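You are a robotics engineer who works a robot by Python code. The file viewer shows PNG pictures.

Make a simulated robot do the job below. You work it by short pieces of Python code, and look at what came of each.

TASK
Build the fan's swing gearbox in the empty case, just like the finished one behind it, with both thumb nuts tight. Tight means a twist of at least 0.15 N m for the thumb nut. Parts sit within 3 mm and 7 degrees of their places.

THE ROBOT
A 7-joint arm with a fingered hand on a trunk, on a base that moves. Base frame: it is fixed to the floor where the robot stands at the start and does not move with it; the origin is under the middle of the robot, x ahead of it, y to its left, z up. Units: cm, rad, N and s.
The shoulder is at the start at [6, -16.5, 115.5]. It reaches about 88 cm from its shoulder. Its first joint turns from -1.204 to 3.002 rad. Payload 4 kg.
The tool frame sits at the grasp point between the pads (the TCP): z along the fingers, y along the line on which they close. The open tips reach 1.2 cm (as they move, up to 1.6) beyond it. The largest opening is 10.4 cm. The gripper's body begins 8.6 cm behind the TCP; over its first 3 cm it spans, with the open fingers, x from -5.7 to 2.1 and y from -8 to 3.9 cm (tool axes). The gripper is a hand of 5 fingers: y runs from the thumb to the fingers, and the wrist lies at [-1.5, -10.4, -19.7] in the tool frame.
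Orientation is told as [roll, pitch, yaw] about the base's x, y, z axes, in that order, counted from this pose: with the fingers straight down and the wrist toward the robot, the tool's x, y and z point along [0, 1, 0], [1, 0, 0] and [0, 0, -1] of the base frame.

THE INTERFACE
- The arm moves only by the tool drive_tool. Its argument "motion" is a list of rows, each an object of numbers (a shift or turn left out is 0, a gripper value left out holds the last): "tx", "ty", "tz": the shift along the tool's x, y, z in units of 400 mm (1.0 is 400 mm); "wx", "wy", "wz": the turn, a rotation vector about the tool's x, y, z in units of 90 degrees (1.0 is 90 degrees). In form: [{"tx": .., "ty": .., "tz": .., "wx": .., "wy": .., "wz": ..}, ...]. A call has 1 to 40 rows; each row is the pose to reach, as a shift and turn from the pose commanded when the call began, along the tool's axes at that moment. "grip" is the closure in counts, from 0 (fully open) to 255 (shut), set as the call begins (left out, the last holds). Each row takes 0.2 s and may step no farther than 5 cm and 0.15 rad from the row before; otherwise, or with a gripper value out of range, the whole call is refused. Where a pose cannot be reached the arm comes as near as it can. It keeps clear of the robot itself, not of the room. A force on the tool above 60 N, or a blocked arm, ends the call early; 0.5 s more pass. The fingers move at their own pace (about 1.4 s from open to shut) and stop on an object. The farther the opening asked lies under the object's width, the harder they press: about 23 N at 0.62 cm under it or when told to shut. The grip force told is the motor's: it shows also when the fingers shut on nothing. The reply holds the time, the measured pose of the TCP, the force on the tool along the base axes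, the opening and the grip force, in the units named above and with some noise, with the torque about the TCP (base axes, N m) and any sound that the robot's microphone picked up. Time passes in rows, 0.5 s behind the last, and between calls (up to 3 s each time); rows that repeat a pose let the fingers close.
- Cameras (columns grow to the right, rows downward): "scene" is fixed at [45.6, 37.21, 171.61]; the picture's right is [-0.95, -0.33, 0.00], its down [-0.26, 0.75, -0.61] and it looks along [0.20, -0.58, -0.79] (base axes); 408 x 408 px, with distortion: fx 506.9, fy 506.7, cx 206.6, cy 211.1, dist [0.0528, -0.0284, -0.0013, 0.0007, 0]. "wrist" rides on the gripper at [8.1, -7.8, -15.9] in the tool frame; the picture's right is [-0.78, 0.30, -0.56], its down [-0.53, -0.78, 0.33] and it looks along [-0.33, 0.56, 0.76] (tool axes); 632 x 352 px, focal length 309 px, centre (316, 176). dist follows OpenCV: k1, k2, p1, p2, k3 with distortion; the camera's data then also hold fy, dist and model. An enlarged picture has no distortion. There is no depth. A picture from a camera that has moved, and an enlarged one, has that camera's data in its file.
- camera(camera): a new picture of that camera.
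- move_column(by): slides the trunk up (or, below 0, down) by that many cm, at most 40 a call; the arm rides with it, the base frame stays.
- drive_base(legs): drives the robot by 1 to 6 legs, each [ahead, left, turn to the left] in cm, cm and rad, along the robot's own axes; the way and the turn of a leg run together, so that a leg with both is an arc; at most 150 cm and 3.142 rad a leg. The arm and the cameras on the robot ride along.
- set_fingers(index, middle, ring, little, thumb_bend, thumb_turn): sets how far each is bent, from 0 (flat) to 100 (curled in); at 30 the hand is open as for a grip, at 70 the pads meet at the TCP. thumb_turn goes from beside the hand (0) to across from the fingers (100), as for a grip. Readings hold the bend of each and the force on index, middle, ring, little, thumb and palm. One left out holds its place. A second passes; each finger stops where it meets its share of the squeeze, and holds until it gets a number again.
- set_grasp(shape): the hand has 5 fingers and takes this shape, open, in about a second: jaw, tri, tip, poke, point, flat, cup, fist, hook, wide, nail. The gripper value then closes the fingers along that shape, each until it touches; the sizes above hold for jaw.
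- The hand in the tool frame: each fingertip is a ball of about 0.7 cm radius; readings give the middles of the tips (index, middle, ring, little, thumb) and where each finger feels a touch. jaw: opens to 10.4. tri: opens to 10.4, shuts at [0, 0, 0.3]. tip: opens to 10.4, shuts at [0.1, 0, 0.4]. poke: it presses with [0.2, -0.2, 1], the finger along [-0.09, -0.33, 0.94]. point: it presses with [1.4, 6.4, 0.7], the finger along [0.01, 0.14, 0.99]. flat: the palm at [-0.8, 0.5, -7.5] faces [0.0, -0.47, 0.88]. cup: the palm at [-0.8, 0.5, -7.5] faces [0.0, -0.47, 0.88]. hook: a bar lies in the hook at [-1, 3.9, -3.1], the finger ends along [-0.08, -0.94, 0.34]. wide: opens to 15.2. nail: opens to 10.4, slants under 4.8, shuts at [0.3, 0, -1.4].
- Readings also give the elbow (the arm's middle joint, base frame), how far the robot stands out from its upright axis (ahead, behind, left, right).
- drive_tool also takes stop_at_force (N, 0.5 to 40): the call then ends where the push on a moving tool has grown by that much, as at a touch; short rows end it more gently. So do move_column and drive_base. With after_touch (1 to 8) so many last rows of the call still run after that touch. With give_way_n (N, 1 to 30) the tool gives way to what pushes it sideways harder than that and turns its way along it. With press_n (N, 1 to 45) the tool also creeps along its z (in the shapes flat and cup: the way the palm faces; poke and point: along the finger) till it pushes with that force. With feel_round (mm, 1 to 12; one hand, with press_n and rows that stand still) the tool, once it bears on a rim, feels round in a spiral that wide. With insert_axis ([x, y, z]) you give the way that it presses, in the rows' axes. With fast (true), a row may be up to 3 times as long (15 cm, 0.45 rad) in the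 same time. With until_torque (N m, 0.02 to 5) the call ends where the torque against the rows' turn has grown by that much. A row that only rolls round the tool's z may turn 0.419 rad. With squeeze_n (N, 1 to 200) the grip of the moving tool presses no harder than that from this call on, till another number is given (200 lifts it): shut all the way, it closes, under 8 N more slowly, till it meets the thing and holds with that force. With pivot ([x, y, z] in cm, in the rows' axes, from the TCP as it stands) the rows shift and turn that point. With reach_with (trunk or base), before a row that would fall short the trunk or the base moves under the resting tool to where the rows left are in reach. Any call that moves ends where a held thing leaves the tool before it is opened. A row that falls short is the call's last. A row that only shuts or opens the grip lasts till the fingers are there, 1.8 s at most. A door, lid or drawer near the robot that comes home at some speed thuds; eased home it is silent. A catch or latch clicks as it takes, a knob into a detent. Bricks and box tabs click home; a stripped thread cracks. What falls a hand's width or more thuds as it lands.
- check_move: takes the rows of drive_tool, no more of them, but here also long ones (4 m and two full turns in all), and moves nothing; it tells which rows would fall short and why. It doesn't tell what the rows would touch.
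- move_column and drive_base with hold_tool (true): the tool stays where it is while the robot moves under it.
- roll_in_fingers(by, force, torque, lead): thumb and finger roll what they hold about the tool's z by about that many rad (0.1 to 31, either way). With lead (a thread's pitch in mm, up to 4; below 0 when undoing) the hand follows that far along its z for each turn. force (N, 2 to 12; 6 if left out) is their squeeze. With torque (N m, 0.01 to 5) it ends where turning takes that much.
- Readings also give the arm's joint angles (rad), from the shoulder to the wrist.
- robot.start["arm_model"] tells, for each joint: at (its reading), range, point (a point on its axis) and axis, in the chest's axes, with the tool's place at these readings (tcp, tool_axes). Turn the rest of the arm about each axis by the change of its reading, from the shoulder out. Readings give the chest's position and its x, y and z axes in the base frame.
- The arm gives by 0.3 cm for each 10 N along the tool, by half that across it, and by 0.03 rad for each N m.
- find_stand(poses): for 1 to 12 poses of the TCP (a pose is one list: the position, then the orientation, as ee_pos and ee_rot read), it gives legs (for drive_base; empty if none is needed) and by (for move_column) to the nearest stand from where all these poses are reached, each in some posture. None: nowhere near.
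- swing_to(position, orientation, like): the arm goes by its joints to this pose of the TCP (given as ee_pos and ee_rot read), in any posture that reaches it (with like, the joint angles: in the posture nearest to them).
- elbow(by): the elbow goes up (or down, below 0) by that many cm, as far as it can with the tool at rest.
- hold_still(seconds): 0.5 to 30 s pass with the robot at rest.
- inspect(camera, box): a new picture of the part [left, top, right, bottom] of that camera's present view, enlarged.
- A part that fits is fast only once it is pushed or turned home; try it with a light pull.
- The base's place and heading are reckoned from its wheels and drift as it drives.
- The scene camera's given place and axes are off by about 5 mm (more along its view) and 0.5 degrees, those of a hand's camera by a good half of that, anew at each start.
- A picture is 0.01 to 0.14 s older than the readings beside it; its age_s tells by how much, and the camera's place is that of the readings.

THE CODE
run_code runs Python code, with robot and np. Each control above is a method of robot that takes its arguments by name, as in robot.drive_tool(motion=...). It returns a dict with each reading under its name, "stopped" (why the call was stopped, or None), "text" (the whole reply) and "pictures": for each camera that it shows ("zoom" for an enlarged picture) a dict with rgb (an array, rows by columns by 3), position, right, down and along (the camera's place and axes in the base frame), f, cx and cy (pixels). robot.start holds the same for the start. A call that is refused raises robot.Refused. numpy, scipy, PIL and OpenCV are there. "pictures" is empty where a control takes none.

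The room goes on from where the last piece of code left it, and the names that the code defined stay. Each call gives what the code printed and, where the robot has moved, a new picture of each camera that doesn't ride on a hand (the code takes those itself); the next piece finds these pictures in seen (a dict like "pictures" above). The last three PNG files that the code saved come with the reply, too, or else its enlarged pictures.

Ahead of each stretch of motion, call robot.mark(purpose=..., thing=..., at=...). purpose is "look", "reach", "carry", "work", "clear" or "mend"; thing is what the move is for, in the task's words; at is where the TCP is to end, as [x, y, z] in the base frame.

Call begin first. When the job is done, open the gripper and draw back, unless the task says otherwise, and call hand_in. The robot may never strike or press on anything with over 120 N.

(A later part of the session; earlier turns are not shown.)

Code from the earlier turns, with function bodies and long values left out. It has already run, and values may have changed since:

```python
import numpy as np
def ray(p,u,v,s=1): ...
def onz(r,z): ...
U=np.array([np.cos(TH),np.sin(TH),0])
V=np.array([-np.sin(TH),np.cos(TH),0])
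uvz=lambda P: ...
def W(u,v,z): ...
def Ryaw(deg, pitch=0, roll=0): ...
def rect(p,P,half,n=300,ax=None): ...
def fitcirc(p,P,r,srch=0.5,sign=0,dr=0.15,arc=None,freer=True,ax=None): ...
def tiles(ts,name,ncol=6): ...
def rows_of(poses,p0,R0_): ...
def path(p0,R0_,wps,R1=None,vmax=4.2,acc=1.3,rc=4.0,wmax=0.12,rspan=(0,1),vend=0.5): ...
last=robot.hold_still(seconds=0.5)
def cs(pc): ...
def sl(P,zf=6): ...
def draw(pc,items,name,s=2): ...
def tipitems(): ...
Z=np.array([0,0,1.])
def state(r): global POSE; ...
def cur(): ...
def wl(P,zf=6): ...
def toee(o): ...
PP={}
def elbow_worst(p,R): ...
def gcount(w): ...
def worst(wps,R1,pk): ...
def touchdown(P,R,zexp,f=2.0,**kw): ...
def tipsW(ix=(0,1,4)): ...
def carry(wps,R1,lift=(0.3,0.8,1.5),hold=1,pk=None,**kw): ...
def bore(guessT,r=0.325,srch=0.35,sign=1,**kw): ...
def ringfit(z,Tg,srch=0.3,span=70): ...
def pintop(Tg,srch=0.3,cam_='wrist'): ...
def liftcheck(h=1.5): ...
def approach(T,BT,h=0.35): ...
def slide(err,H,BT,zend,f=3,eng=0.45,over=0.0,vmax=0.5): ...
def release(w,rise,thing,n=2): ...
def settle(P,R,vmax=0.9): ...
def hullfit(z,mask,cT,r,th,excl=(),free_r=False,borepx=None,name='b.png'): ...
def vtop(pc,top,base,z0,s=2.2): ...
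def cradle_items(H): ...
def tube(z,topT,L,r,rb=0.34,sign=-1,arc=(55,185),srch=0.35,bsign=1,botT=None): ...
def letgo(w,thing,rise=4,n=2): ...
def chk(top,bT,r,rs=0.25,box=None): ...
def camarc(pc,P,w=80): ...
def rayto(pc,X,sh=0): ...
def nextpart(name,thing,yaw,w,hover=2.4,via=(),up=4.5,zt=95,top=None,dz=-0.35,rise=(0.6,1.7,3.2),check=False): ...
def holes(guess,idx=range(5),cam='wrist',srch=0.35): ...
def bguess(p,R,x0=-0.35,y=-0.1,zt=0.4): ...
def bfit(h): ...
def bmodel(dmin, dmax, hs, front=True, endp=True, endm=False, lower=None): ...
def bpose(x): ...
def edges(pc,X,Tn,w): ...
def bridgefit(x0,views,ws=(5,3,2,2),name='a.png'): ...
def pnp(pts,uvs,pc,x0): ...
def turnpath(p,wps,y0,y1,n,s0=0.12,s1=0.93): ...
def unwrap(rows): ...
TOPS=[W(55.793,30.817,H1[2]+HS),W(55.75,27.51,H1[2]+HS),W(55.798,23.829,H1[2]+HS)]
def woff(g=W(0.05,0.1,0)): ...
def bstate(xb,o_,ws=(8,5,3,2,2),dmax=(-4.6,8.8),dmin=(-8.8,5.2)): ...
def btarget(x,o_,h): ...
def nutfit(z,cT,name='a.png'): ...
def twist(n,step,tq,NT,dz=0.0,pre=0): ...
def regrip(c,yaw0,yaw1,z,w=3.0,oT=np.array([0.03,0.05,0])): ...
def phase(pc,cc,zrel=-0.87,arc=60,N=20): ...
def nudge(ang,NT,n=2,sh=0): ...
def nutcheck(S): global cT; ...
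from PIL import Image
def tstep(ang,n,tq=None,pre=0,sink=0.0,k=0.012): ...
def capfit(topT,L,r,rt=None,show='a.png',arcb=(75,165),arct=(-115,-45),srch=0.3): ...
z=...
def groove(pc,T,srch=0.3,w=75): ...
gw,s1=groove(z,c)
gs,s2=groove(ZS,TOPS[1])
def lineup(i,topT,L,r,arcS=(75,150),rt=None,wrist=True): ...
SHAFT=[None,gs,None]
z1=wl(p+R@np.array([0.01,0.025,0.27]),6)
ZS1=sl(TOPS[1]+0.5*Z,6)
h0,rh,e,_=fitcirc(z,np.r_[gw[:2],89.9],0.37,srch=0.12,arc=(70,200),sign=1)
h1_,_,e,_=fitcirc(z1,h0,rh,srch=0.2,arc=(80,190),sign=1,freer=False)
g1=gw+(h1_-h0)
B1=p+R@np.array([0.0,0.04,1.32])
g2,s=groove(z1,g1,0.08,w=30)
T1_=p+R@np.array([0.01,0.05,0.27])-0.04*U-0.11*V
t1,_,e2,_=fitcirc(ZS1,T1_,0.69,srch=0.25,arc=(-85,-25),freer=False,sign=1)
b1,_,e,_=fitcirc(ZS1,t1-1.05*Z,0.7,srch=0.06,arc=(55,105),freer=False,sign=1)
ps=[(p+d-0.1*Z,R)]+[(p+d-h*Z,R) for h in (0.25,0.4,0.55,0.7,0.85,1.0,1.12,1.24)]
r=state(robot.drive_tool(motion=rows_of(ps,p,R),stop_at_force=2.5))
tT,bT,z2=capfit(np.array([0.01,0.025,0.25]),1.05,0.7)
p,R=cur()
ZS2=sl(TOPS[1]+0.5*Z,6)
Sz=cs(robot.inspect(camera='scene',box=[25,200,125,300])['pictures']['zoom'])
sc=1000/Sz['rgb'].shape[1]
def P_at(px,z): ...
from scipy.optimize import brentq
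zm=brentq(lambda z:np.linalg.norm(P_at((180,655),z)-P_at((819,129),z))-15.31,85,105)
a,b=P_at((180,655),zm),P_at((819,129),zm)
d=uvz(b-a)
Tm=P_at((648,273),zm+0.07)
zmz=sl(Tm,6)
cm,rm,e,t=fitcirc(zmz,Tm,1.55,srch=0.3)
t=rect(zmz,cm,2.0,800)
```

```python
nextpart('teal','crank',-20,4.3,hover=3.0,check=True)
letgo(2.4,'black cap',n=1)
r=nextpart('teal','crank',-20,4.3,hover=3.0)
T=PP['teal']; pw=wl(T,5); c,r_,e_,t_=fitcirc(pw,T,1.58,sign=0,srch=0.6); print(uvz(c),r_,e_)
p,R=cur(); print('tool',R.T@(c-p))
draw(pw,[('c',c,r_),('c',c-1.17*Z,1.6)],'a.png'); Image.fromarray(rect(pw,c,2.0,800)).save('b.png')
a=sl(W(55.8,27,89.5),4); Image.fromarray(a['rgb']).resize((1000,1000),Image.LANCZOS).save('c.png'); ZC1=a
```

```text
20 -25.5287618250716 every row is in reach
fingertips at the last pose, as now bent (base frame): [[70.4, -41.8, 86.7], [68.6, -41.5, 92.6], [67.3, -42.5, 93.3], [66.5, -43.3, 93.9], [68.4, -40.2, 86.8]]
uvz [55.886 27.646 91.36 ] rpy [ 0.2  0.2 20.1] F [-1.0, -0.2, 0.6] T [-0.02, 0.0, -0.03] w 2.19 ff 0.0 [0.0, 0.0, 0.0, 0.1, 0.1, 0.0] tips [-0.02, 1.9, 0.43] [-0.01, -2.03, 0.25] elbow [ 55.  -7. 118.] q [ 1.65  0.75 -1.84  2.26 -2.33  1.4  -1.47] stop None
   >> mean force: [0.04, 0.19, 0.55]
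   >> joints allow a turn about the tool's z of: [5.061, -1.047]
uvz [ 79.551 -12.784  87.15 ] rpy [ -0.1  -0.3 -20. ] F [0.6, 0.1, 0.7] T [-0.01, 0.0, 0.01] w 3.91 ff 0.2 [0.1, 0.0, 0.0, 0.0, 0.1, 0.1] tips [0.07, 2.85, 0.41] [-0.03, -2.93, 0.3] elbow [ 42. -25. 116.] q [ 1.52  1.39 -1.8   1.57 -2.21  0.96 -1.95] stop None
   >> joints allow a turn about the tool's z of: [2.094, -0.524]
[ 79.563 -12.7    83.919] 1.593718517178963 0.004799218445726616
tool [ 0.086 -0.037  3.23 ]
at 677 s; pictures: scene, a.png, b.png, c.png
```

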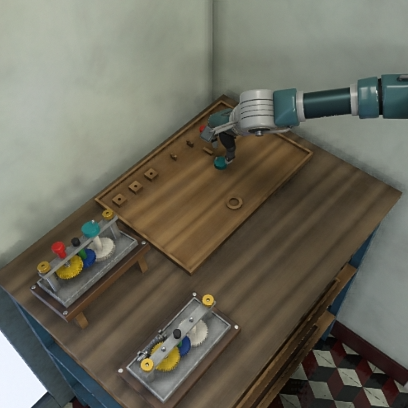

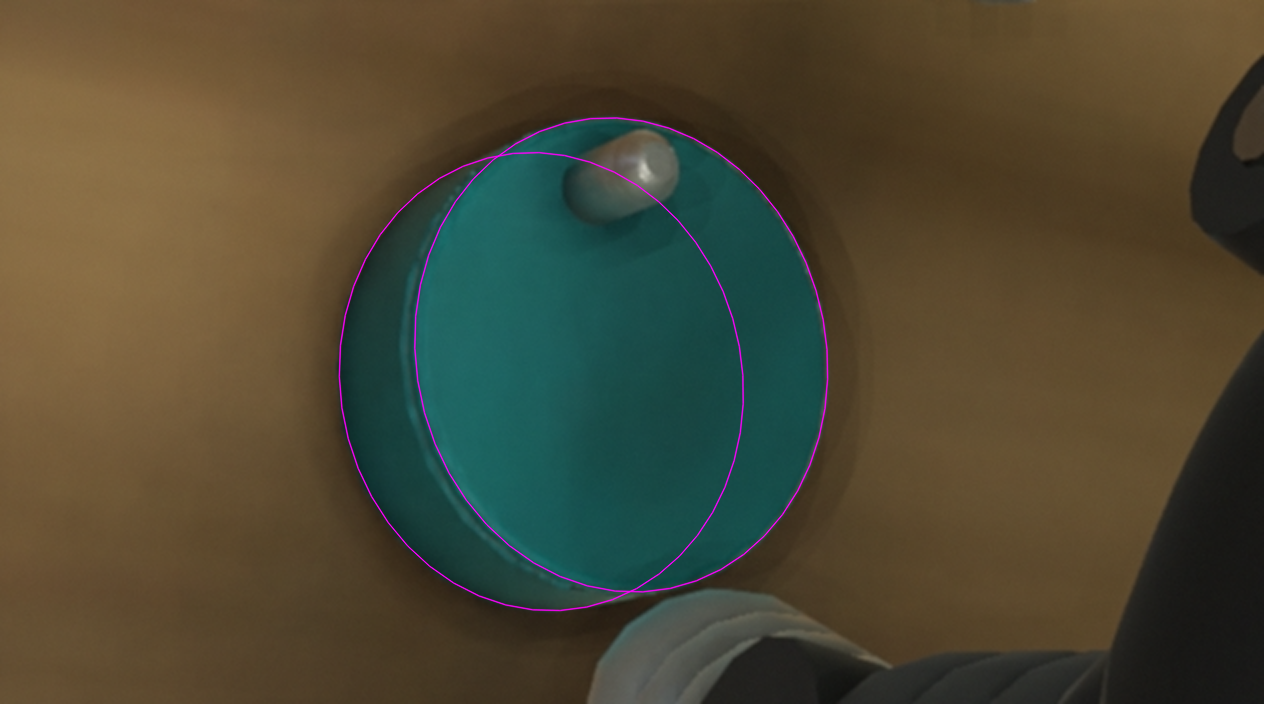

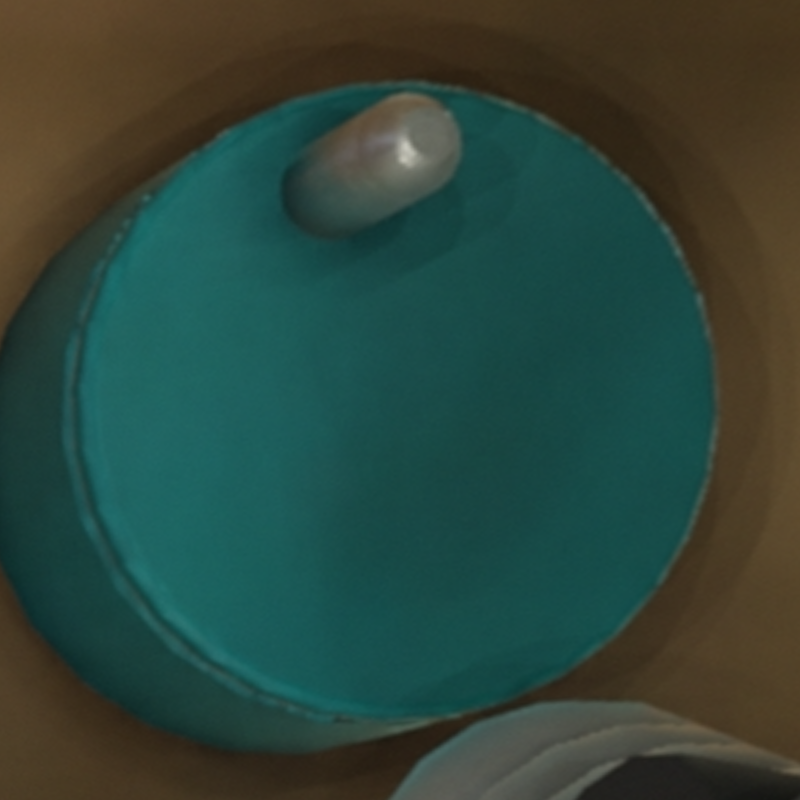

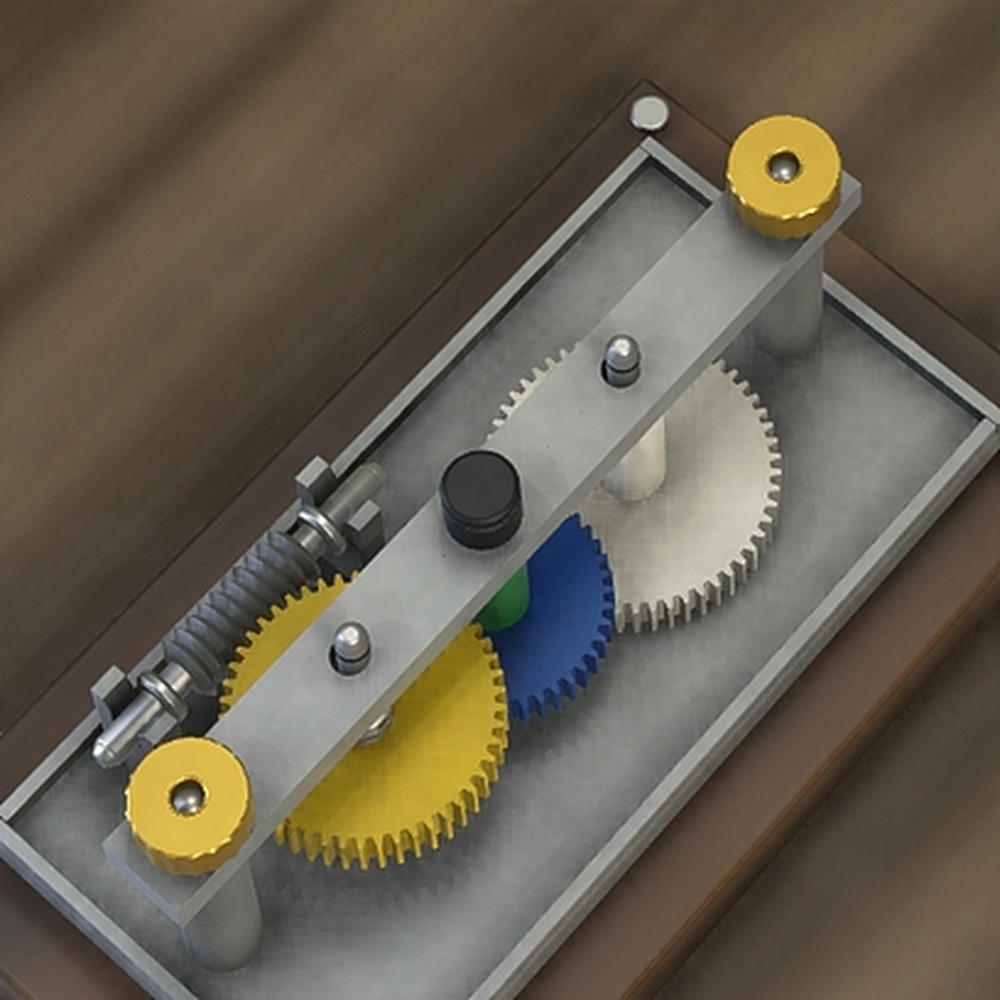

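```python
cT_=c.copy()
for i in (0,2):
    g,s=groove(ZC1,TOPS[i]); SHAFT[i]=g; print(i,uvz(g),s)
p,R=cur(); R1=Ryaw(-128); Ph=TOPS[2]+2.6*Z
ps=path(p,R,[np.r_[p[:2],92],W(66,8,96),Ph+1.8*Z,Ph],R1,rc=5,vmax=3.2,acc=0.9,vend=0.5,rspan=(0.1,0.95))
print(len(ps),[round(elbow_worst(a,b)) for a,b in ps]); print(robot.check_move(motion=rows_of(ps+[(Ph-1.5*Z,R1)],p,R))['text'])
```

```text
0 [55.753 30.847 90.857] 9.300750111174276
2 [55.808 23.859 90.857] 9.929610286537258
26 [-25, -25, -26, -25, -25, -25, -24, -23, -22, -21, -19, -17, -16, -14, -12, -11, -9, -8, -6, -5, -4, -2, -1, 0, 1, 1]
every row is in reach
fingertips at the last pose, as now bent (base frame): [[58.1, 0.3, 91.6], [60.5, 2.8, 96.6], [60.0, 4.2, 97.4], [59.5, 5.3, 98.1], [63.1, 3.3, 91.6]]
at 677 s; pictures: scene
```

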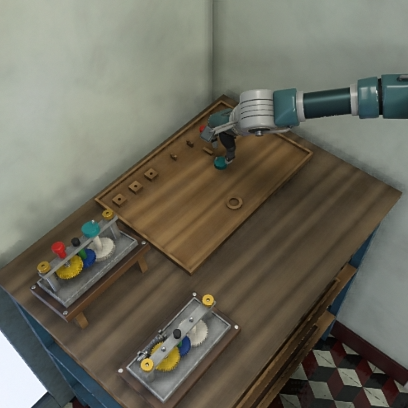

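```python
def diskfit(topT,L,r,show='a.png',arcb=(75,150),arct=(-115,-35),srch=0.3,zf=5,rt=None):
    p,R=cur(); z=wl(p+R@topT,zf); ax=(R[:,1],R[:,0]); rt=rt or r-0.01
    t,_,e1,_=fitcirc(z,p+R@topT,rt,srch=srch,arc=arct,freer=False,ax=ax)
    b,_,e2,_=fitcirc(z,t+R@np.array([0,0,L]),r if L<2 else 0.7,srch=0.15,arc=arcb,freer=False,ax=ax)
    tT,bT=R.T@(t-p),R.T@(b-p); print('top',tT,'%.3f'%e1,'base',bT,'%.3f'%e2)
    draw(z,tipitems()+[('c',t,rt),('c',b,r if L<2 else 0.7)],show); return tT,bT,z
R=Ryaw(-20); P=cT_-R@np.array([0.03,-0.08,0])
touchdown(P,R,84.15,f=1.5)
p,R=cur(); tT,bT,z=diskfit(np.array([0.03,-0.08,p[2]-83.92]),1.17,1.6)
```

```text
uvz [ 79.623 -12.831  84.1  ] rpy [  0.1   0.2 -20. ] F [0.1, 0.2, 1.5] T [0.02, 0.0, 0.04] w 3.91 ff 0.0 [0.5, 0.0, 0.0, 0.0, 0.1, 0.0] tips [0.0, 2.73, 0.43] [-0.03, -2.93, 0.3] elbow [ 42. -24. 115.] q [ 1.46  1.36 -1.82  1.52 -2.23  0.88 -1.9 ] stop stopped in row 11: the force on the tool changed by as much as was asked; the commanded pose now lies on the row's line, as far along as the tool got
   >> touch: [[0.25, 3.05, 1.3], -, -, -, -]
   >> joints allow a turn about the tool's z of: [1.92, -0.524]
   >> stopped in row 11: the force on the tool changed by as much as was asked; the commanded pose now lies on the row's line, as far along as the tool got
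top [-0.051 -0.028  0.18 ] 0.006 base [-0.029 -0.036  1.35 ] 0.003
at 680 s; pictures: scene, a.png
```

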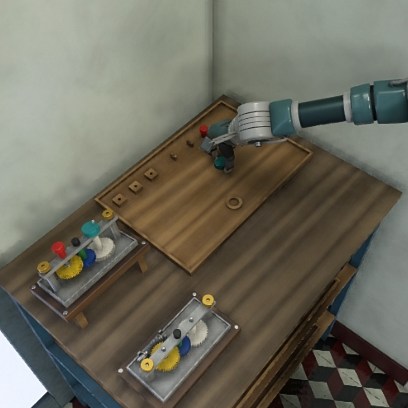

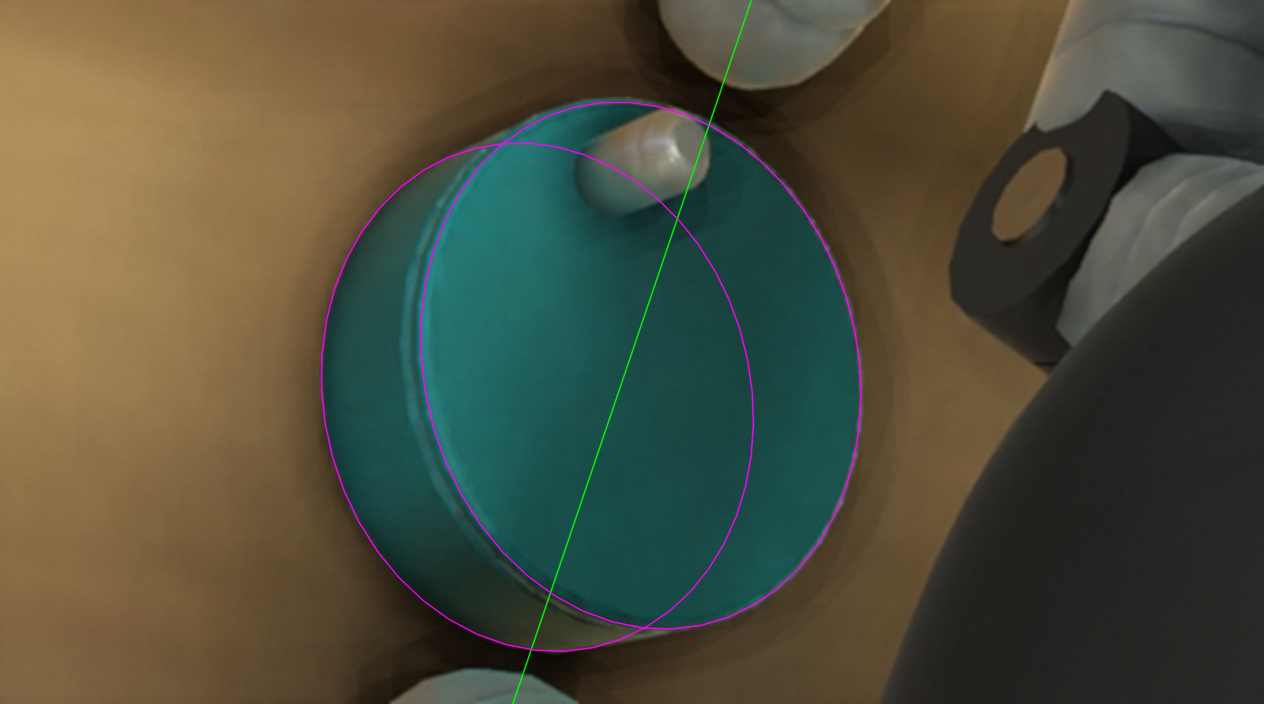

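```python
p,R=cur(); p1=p+R@np.array([-0.05,0.02,-0.04])
r=state(robot.drive_tool(motion=rows_of([(p1,R)]*4,p,R),grip=255,squeeze_n=6))
tT,bT,z=diskfit(np.array([0.0,-0.05,0.22]),1.17,1.6,show='b.png')
if last['finger forces'][0]>2 and last['finger forces'][4]>2 and abs(tT[0])<0.25:
    robot.mark(purpose='carry',thing='crank',at=list(TOPS[2]+0.6*Z))
    ok=liftcheck(1.6); tT,bT,z=diskfit(tT,1.17,1.6); p,R=cur(); Image.fromarray(rect(z,p+R@tT,2.0,800)).save('c.png')
```

```text
uvz [ 79.551 -12.73   84.18 ] rpy [  0.1   0.2 -20. ] F [-0.6, 0.3, 0.6] T [0.01, 0.0, -0.03] w 2.65 ff 5.9 [5.4, 0.0, 0.0, 0.0, 5.5, 0.0] tips [-0.04, 2.09, 0.37] [-0.07, -2.06, 0.31] elbow [ 42. -24. 115.] q [ 1.46  1.36 -1.82  1.52 -2.23  0.88 -1.9 ] stop None
   >> mean force: [-0.01, -0.16, -0.13]
   >> touch: [[0.03, 1.53, 0.27], -, -, -, [-0.03, -1.44, 0.26]]
   >> joints allow a turn about the tool's z of: [1.92, -0.524]
top [-0.096  0.179  0.22 ] 0.006 base [-0.031  0.184  1.39 ] 0.007
uvz [ 79.586 -12.792  85.79 ] rpy [  0.1   0.2 -20. ] F [-1.6, -0.2, -0.5] T [0.03, 0.01, 0.02] w 2.65 ff 5.8 [5.4, 0.0, 0.0, 0.0, 5.4, 0.1] tips [-0.04, 2.09, 0.37] [-0.07, -2.06, 0.31] elbow [ 42. -24. 116.] q [ 1.48  1.38 -1.8   1.54 -2.22  0.92 -1.93] stop None
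   >> touch: [[0.01, 1.59, 0.26], -, -, -, [-0.04, -1.52, 0.18]]
   >> joints allow a turn about the tool's z of: [2.094, -0.524]
top [-0.083  0.183  0.22 ] 0.003 base [-0.046  0.164  1.39 ] 0.003
at 682 s; pictures: scene, b.png, a.png, c.png
```

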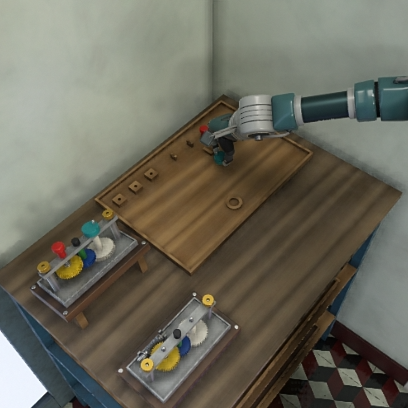

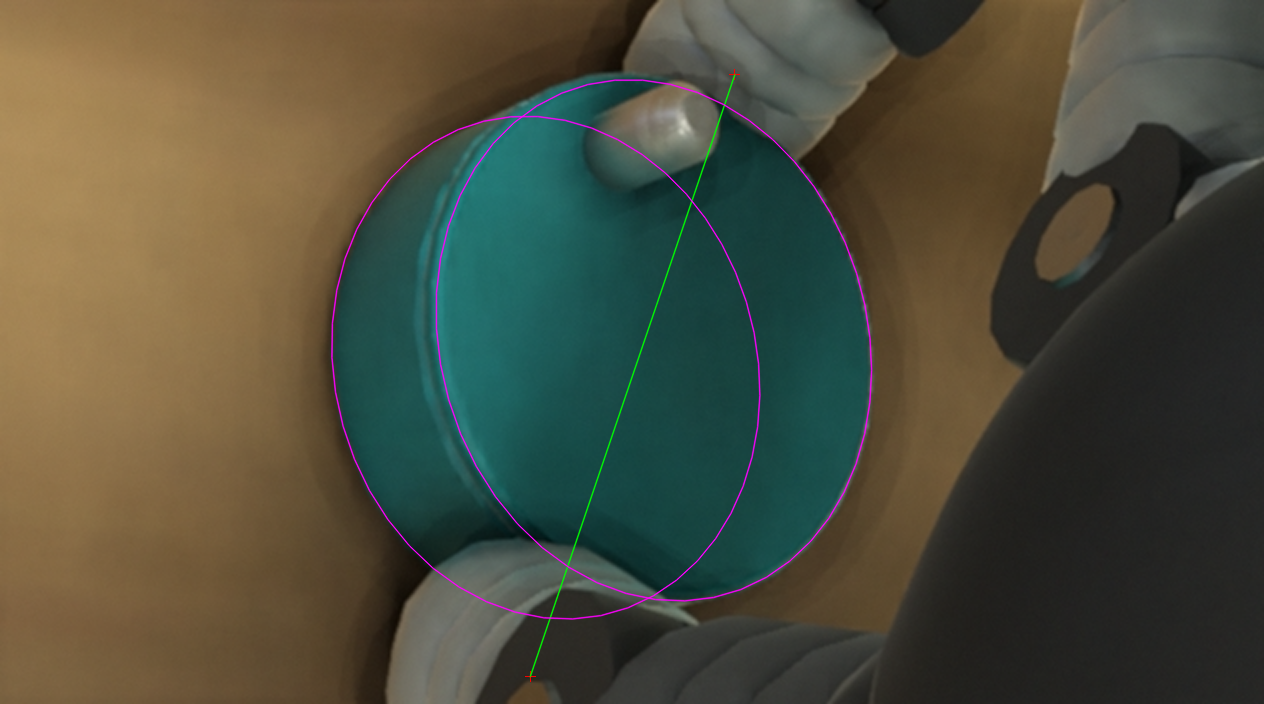

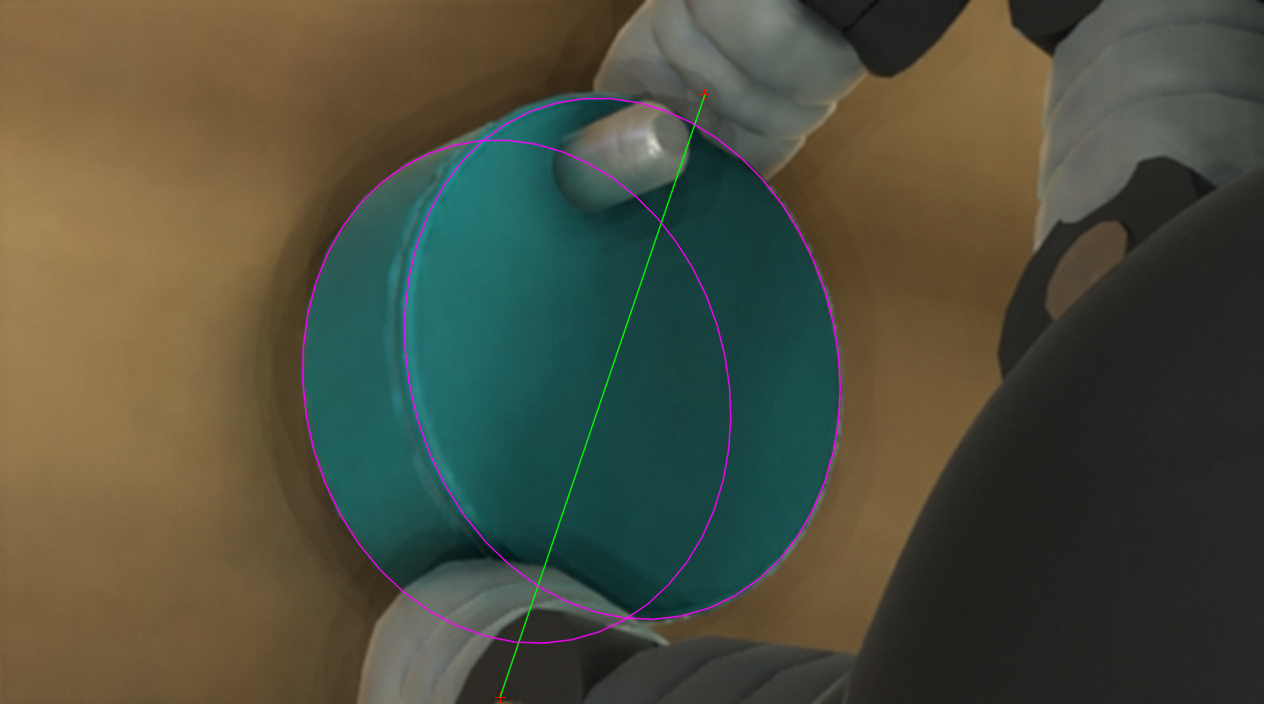

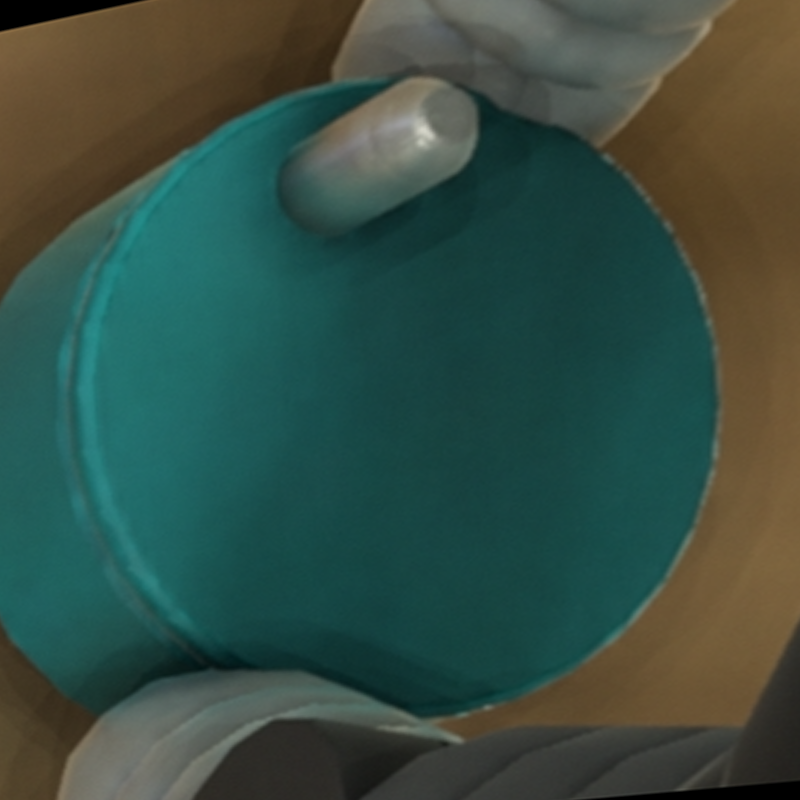

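```python
BT=np.array([-0.02,0.13,1.33]); p,R=cur(); R1=Ryaw(-127.3); Ph=SHAFT[2]+0.04*U+0.1*V+2.1*Z-R1@BT
carry([np.r_[p[:2],91]-1.5*U+1.5*V,W(66,8,96),Ph+1.6*Z,Ph],R1,lift=(),pk=dict(rc=5,vmax=3.3,rspan=(0.08,0.93)))
tT,bT,z=diskfit(np.array([-0.03,0.14,0.16]),1.17,1.6)
Image.fromarray(wl(TOPS[2],2.2)['rgb']).resize((1264,704),Image.LANCZOS).save('b.png')
ZS=sl(TOPS[2]+1*Z,4); Image.fromarray(ZS['rgb']).resize((816,816),Image.LANCZOS).save('c.png')
```

```text
uvz [55.89  24.144 94.13 ] rpy [   0.1    0.  -127.2] F [-0.4, -0.5, 0.5] T [0.01, -0.02, 0.04] w 2.65 ff 6.1 [5.2, 0.1, 0.1, 0.1, 5.3, 0.0] tips [0.02, 2.03, 0.4] [-0.07, -2.06, 0.31] elbow [ 55.   4. 125.] q [ 1.86  0.4  -2.06  1.58 -0.98  1.77  0.5 ] stop None
   >> touch: [[-0.02, 1.58, 0.25], -, -, -, [-0.03, -1.53, 0.26]]
   >> joints allow a turn about the tool's z of: [2.443, -3.316]
top [-0.045  0.135  0.16 ] 0.004 base [-0.016  0.119  1.33 ] 0.004
at 688 s; pictures: scene, a.png, b.png, c.png
```

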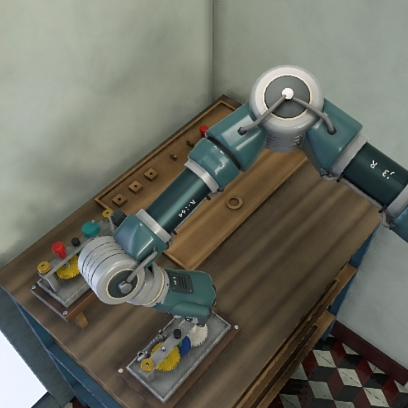

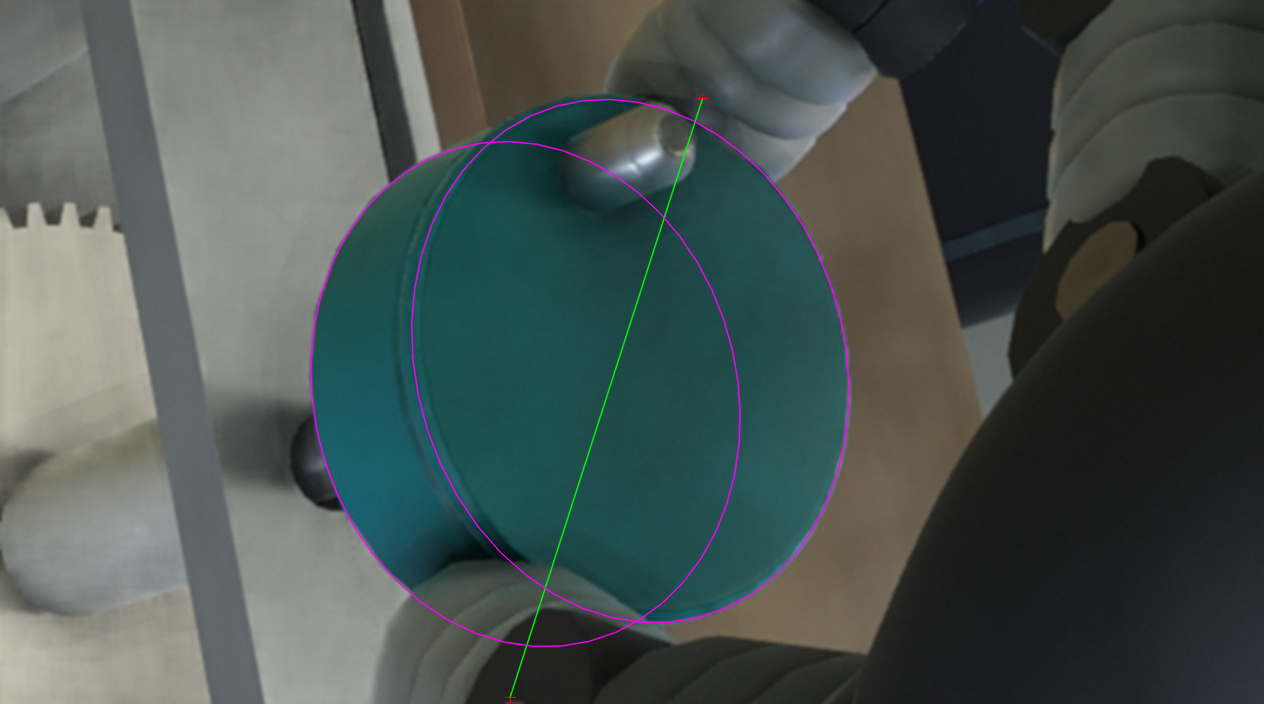

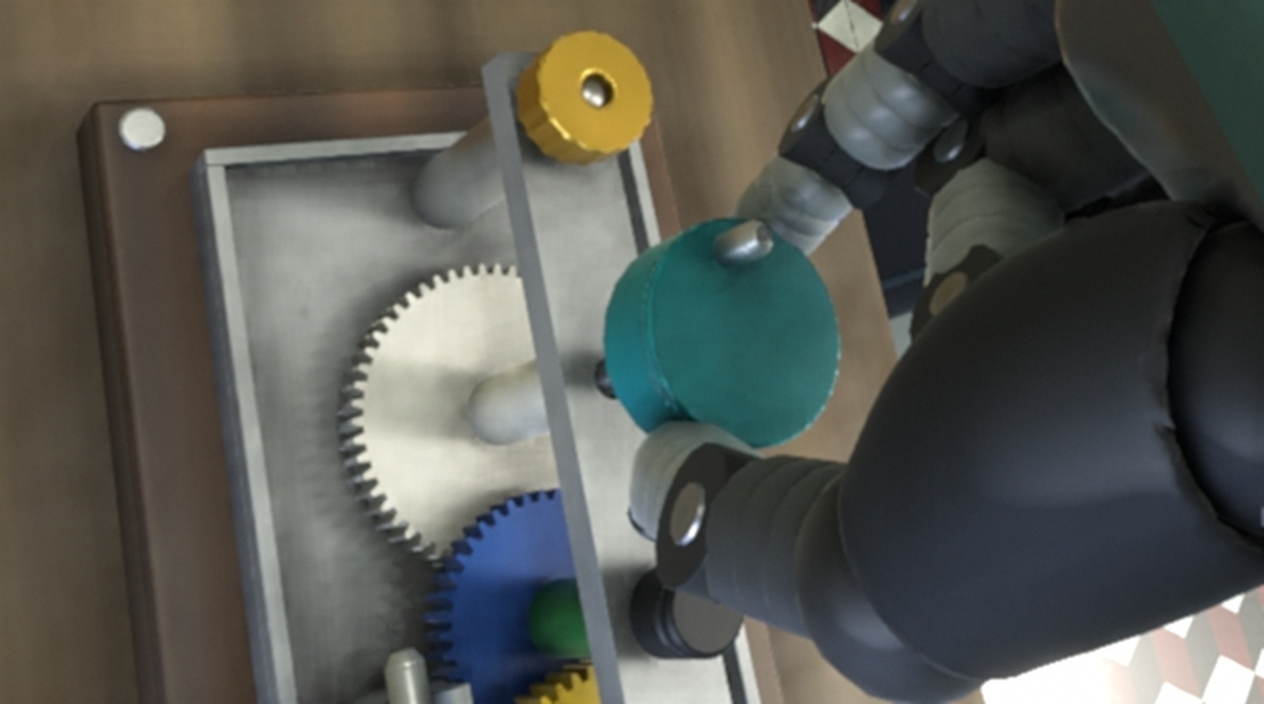

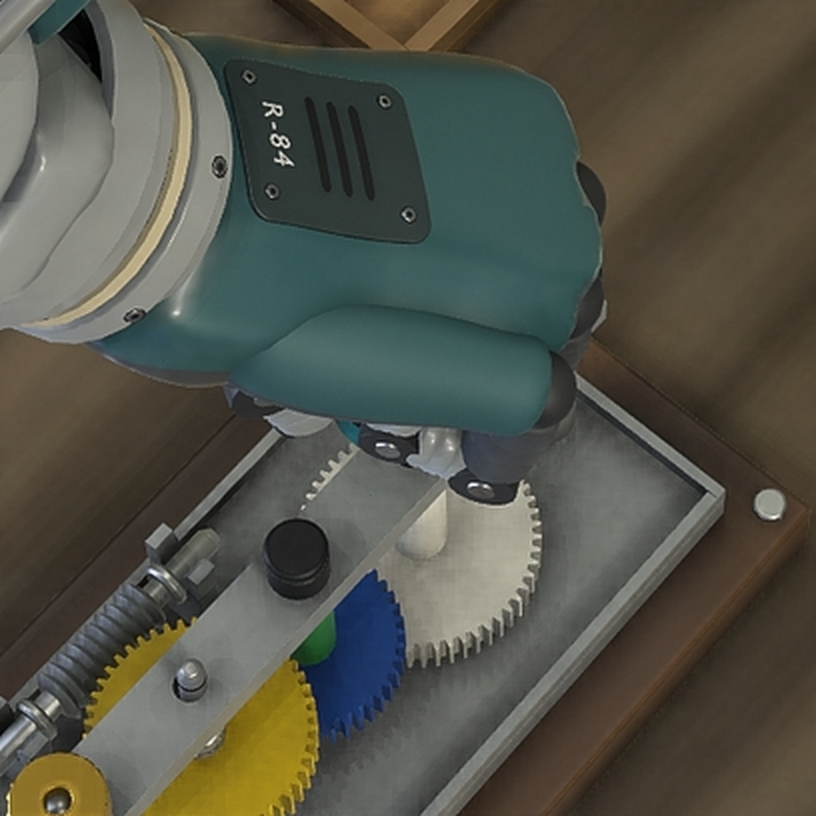

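```python
nS,rn,e,_=fitcirc(ZC1,W(55.81,19.41,91.2),1.0,srch=0.2,arc=(-150,30),sign=-1); print('scene nut',uvz(nS),rn,e)
kS,rk,e,_=fitcirc(ZC1,np.r_[gs[:2],91.15],0.69,srch=0.1,arc=(-130,40),sign=1); print('scene cap',uvz(kS),rk,e)
hS,_,e,_=fitcirc(ZC1,np.r_[SHAFT[2][:2],89.9],0.369,srch=0.12,arc=(50,190),sign=1,freer=False); print('scene hole',uvz(hS),e,'shaft',uvz(SHAFT[2]))
def locate3(hole=True):
    p,R=cur(); zn=wl(nS,6); zk=wl(kS,6); out=[]
    n,r1,e1,_=fitcirc(zn,nS+0.05*U+0.1*V,0.28,srch=0.35,sign=1)
    k,r2,e2,_=fitcirc(zk,kS+0.05*U+0.1*V-1.05*Z,0.7,srch=0.35,arc=(10,110),sign=1,freer=False)
    print('nut',uvz(n-nS),'%.3f'%r1,'cap',uvz(k-kS+1.05*Z),'%.3f'%e2)
    ts=[draw(zn,[('c',n,r1),('c',n,1.0)],None,s=1),draw(zk,[('c',k,0.7),('c',k+1.05*Z,0.69)],None,s=1)]
    off=((n-nS)+(k-kS+1.05*Z))/2
    if hole:
        zh=wl(hS,6); h,_,e3,_=fitcirc(zh,hS+off,0.369,srch=0.15,arc=(-60,60),sign=1,freer=False); print('hole',uvz(h-hS),'%.3f'%e3)
        ts.append(draw(zh,[('c',h,0.369),('c',SHAFT[2]+(h-hS)-0.47*Z,0.3)],None,s=1))
    tiles(ts,'t.png',ncol=2); return off
off=locate3(); p,R=cur(); print('to go',uvz(SHAFT[2]+off-(p+R@bT)))
```

```text
scene nut [55.812 19.441 91.2  ] 1.0043344011367756 0.0019515558543786726
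scene cap [55.791 27.536 91.15 ] 0.6937249639622565 0.0012802940818648634
scene hole [55.832 23.888 89.9  ] 0.001982812964049535 shaft [55.808 23.859 90.857]
nut [-0.106  0.188  0.   ] 0.320 cap [0.222 0.114 0.   ] 0.013
hole [-0.02   0.035  0.   ] 0.021
to go [ 0.059 -0.048 -1.943]
at 688 s; pictures: t.png
```

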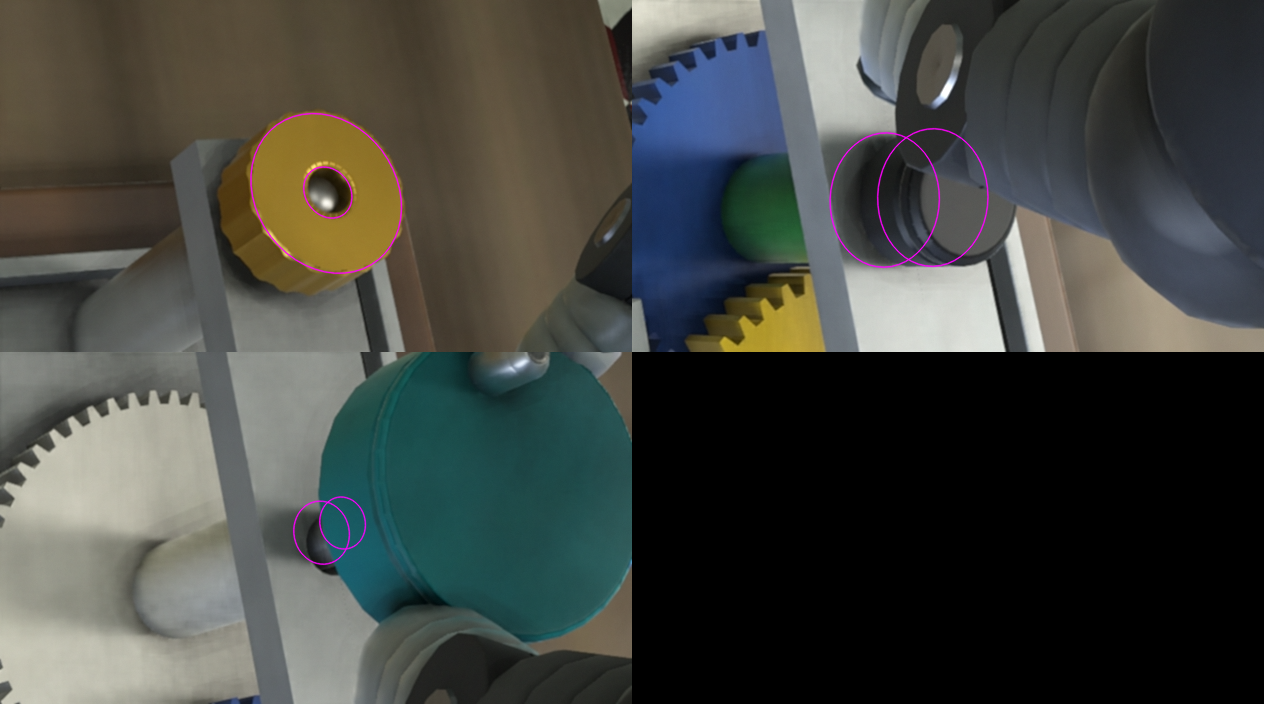

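```python
def locate3(o0,hole=True):
    p,R=cur(); zn=wl(nS,6); zk=wl(kS,6)
    n,r1,e1,_=fitcirc(zn,nS+o0,1.0,srch=0.25,arc=(110,330),sign=-1,freer=True)
    o1=n-nS
    k,r2,e2,_=fitcirc(zk,kS+o1,0.692,srch=0.12,arc=(85,175),sign=1,freer=False)
    kb,_,e4,_=fitcirc(zk,k-1.05*Z,0.7,srch=0.05,arc=(-45,75),sign=1,freer=False)
    print('nut',uvz(n-nS),'%.3f %.3f'%(r1,e1),'cap top',uvz(k-kS),'%.3f'%e2,'cap base',uvz(kb-kS+1.05*Z),'%.3f'%e4)
    ts=[draw(zn,[('c',n,r1),('c',n,0.3)],None,s=1),draw(zk,[('c',k,0.692),('c',kb,0.7)],None,s=1)]
    off=((n-nS)+(k-kS))/2
    if hole:
        zh=wl(hS,6); h,_,e3,_=fitcirc(zh,hS+off,0.369,srch=0.1,arc=(-40,70),sign=1,freer=False); print('hole',uvz(h-hS),'%.3f'%e3)
        ts.append(draw(zh,[('c',h,0.369)],None,s=1))
    tiles(ts,'t.png',ncol=2); return off
off=locate3(-0.12*U+0.18*V); p,R=cur(); print('to go',uvz(SHAFT[2]+off-(p+R@bT)))
```

```text
nut [-0.123  0.184  0.   ] 1.019 0.006 cap top [-0.144  0.213  0.   ] 0.002 cap base [-0.098  0.196  0.   ] 0.031
hole [-0.153  0.192  0.   ] 0.001
to go [-0.132 -0.    -1.943]
at 688 s; pictures: t.png
```

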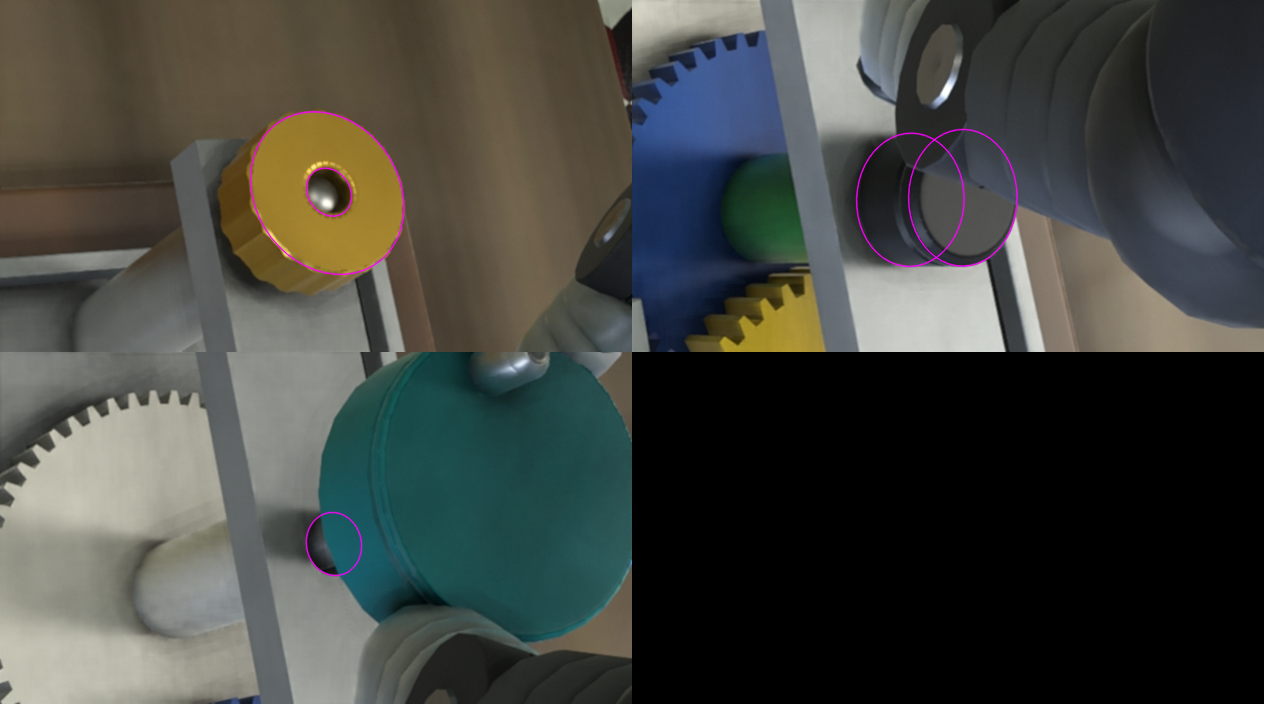

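```python
p,R=cur(); d=-0.11*U
ps=[(p+0.5*d-0.4*Z,R),(p+d-1.0*Z,R),(p+d-1.45*Z,R),(p+d-1.68*Z,R),(p+d-1.68*Z,R)]
state(robot.drive_tool(motion=rows_of(ps,p,R)))
tT,bT,z=diskfit(np.array([-0.03,0.14,0.16]),1.17,1.6)
off=locate3(off,hole=False); p,R=cur(); print('to go',uvz(SHAFT[2]+off-(p+R@((bT+tT+[0,0,1.17])/2))))
```

```text
uvz [55.637 24.076 92.37 ] rpy [   0.1    0.  -127.1] F [-0.1, -0.1, -0.7] T [0.04, 0.02, 0.04] w 2.65 ff 6.2 [5.4, 0.0, 0.0, 0.1, 5.5, 0.0] tips [0.02, 2.03, 0.4] [-0.07, -2.06, 0.31] elbow [ 55.   4. 124.] q [ 1.83  0.4  -2.07  1.59 -1.    1.74  0.5 ] stop None
   >> touch: [[-0.01, 1.64, 0.26], -, -, -, [-0.05, -1.55, 0.17]]
   >> joints allow a turn about the tool's z of: [2.443, -3.316]
top [-0.046  0.134  0.16 ] 0.004 base [-0.018  0.117  1.33 ] 0.004
nut [-0.112  0.219  0.   ] 1.012 0.006 cap top [-0.144  0.171  0.   ] 0.001 cap base [-0.061  0.143  0.   ] 0.020
to go [ 0.143  0.059 -0.183]
at 689 s; pictures: scene, a.png, t.png
```

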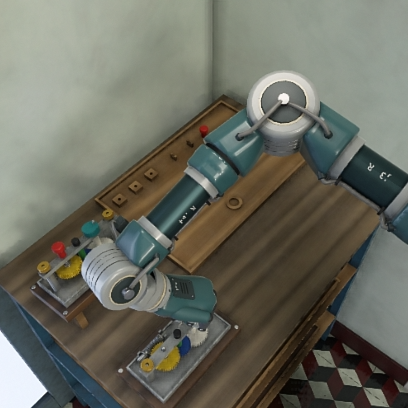

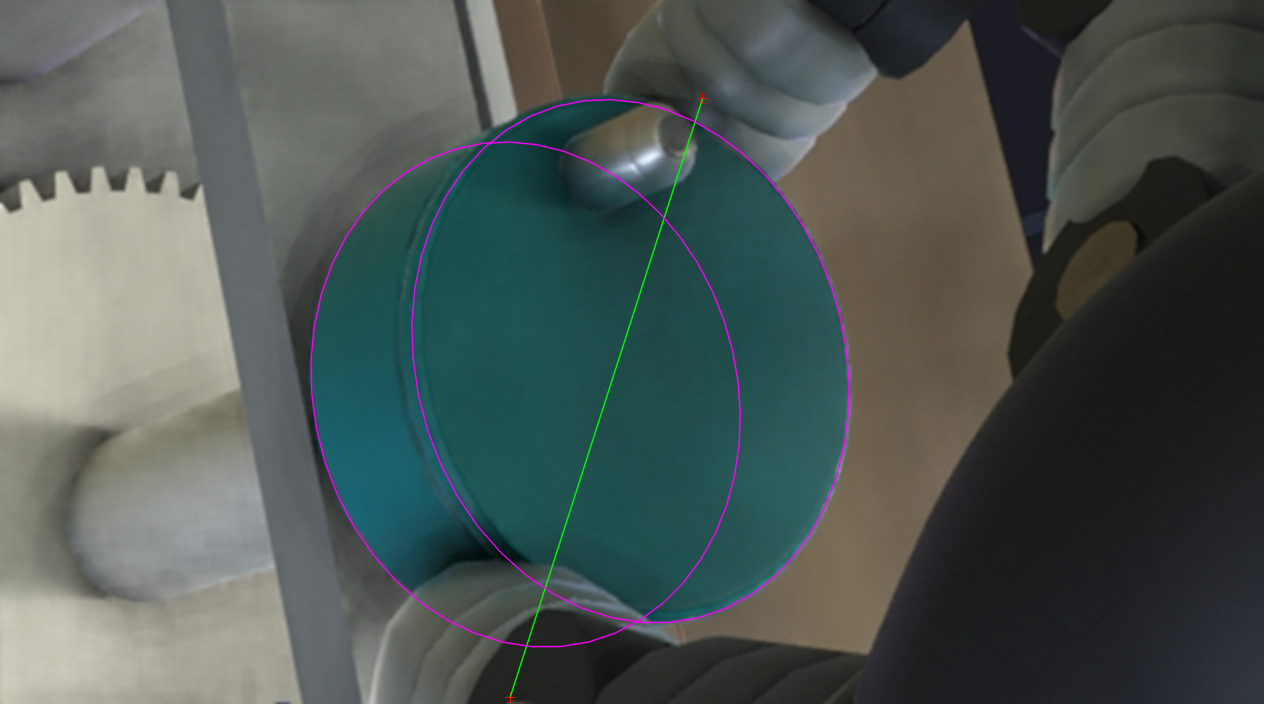

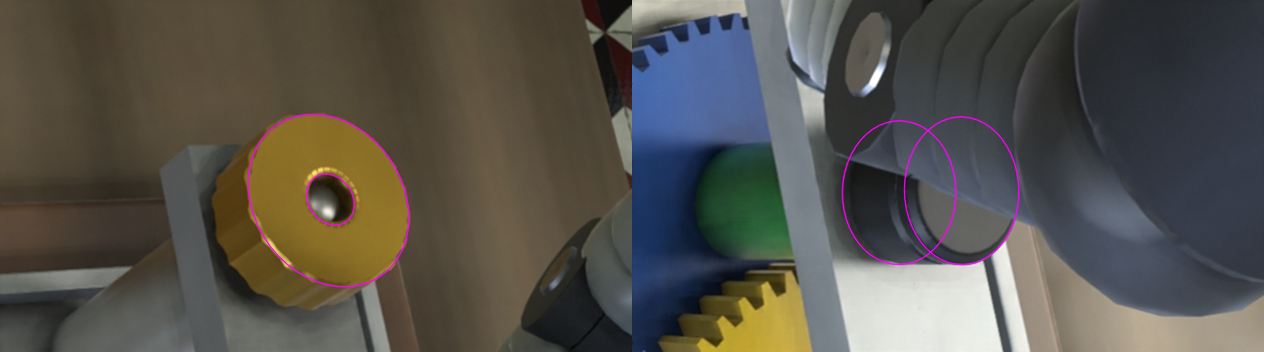

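```python
p,R=cur(); d=0.085*U+0.05*V
ps=[(p+d-0.03*Z,R)]+[(p+d-h*Z,R) for h in (0.15,0.3,0.45,0.6,0.75,0.9,1.02,1.14,1.24)]
r=state(robot.drive_tool(motion=rows_of(ps,p,R),stop_at_force=3))
tT,bT,z=diskfit(np.array([-0.03,0.14,0.16]),1.17,1.6); p,R=cur(); print('base',uvz(p+R@bT))
off=locate3(off,hole=False); print('to go',uvz(SHAFT[2]+off-(p+R@((bT+tT+[0,0,1.17])/2))))
```

```text
uvz [55.816 24.061 91.15 ] rpy [   0.1    0.  -127.2] F [-1.0, -0.9, 1.6] T [-0.01, 0.02, -0.01] w 2.73 ff 5.8 [0.0, 0.0, 0.0, 0.1, 0.7, 0.1] tips [-0.01, 1.8, 0.31] [-0.07, -2.06, 0.31] elbow [ 56.   4. 123.] q [ 1.81  0.39 -2.08  1.58 -1.02  1.73  0.5 ] stop stopped in row 10: the force on the tool changed by as much as was asked; the commanded pose now lies on the row's line, as far along as the tool got
   >> touch: [-, -, -, -, [-0.5, -2.24, 1.12]]
   >> joints allow a turn about the tool's z of: [2.443, -3.316]
   >> heard: snap
   >> stopped in row 10: the force on the tool changed by as much as was asked; the commanded pose now lies on the row's line, as far along as the tool got
top [-0.246  0.217  0.16 ] 0.004 base [-0.179  0.18   1.33 ] 0.003
base [55.565 24.025 89.82 ]
nut [-0.062  0.104  0.   ] 1.016 0.007 cap top [0.082 0.078 0.   ] 0.050 cap base [ 0.264 -0.007  0.   ] 0.010
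to go [ 0.29  -0.08   1.037]
at 693 s; pictures: scene, a.png, t.png
```

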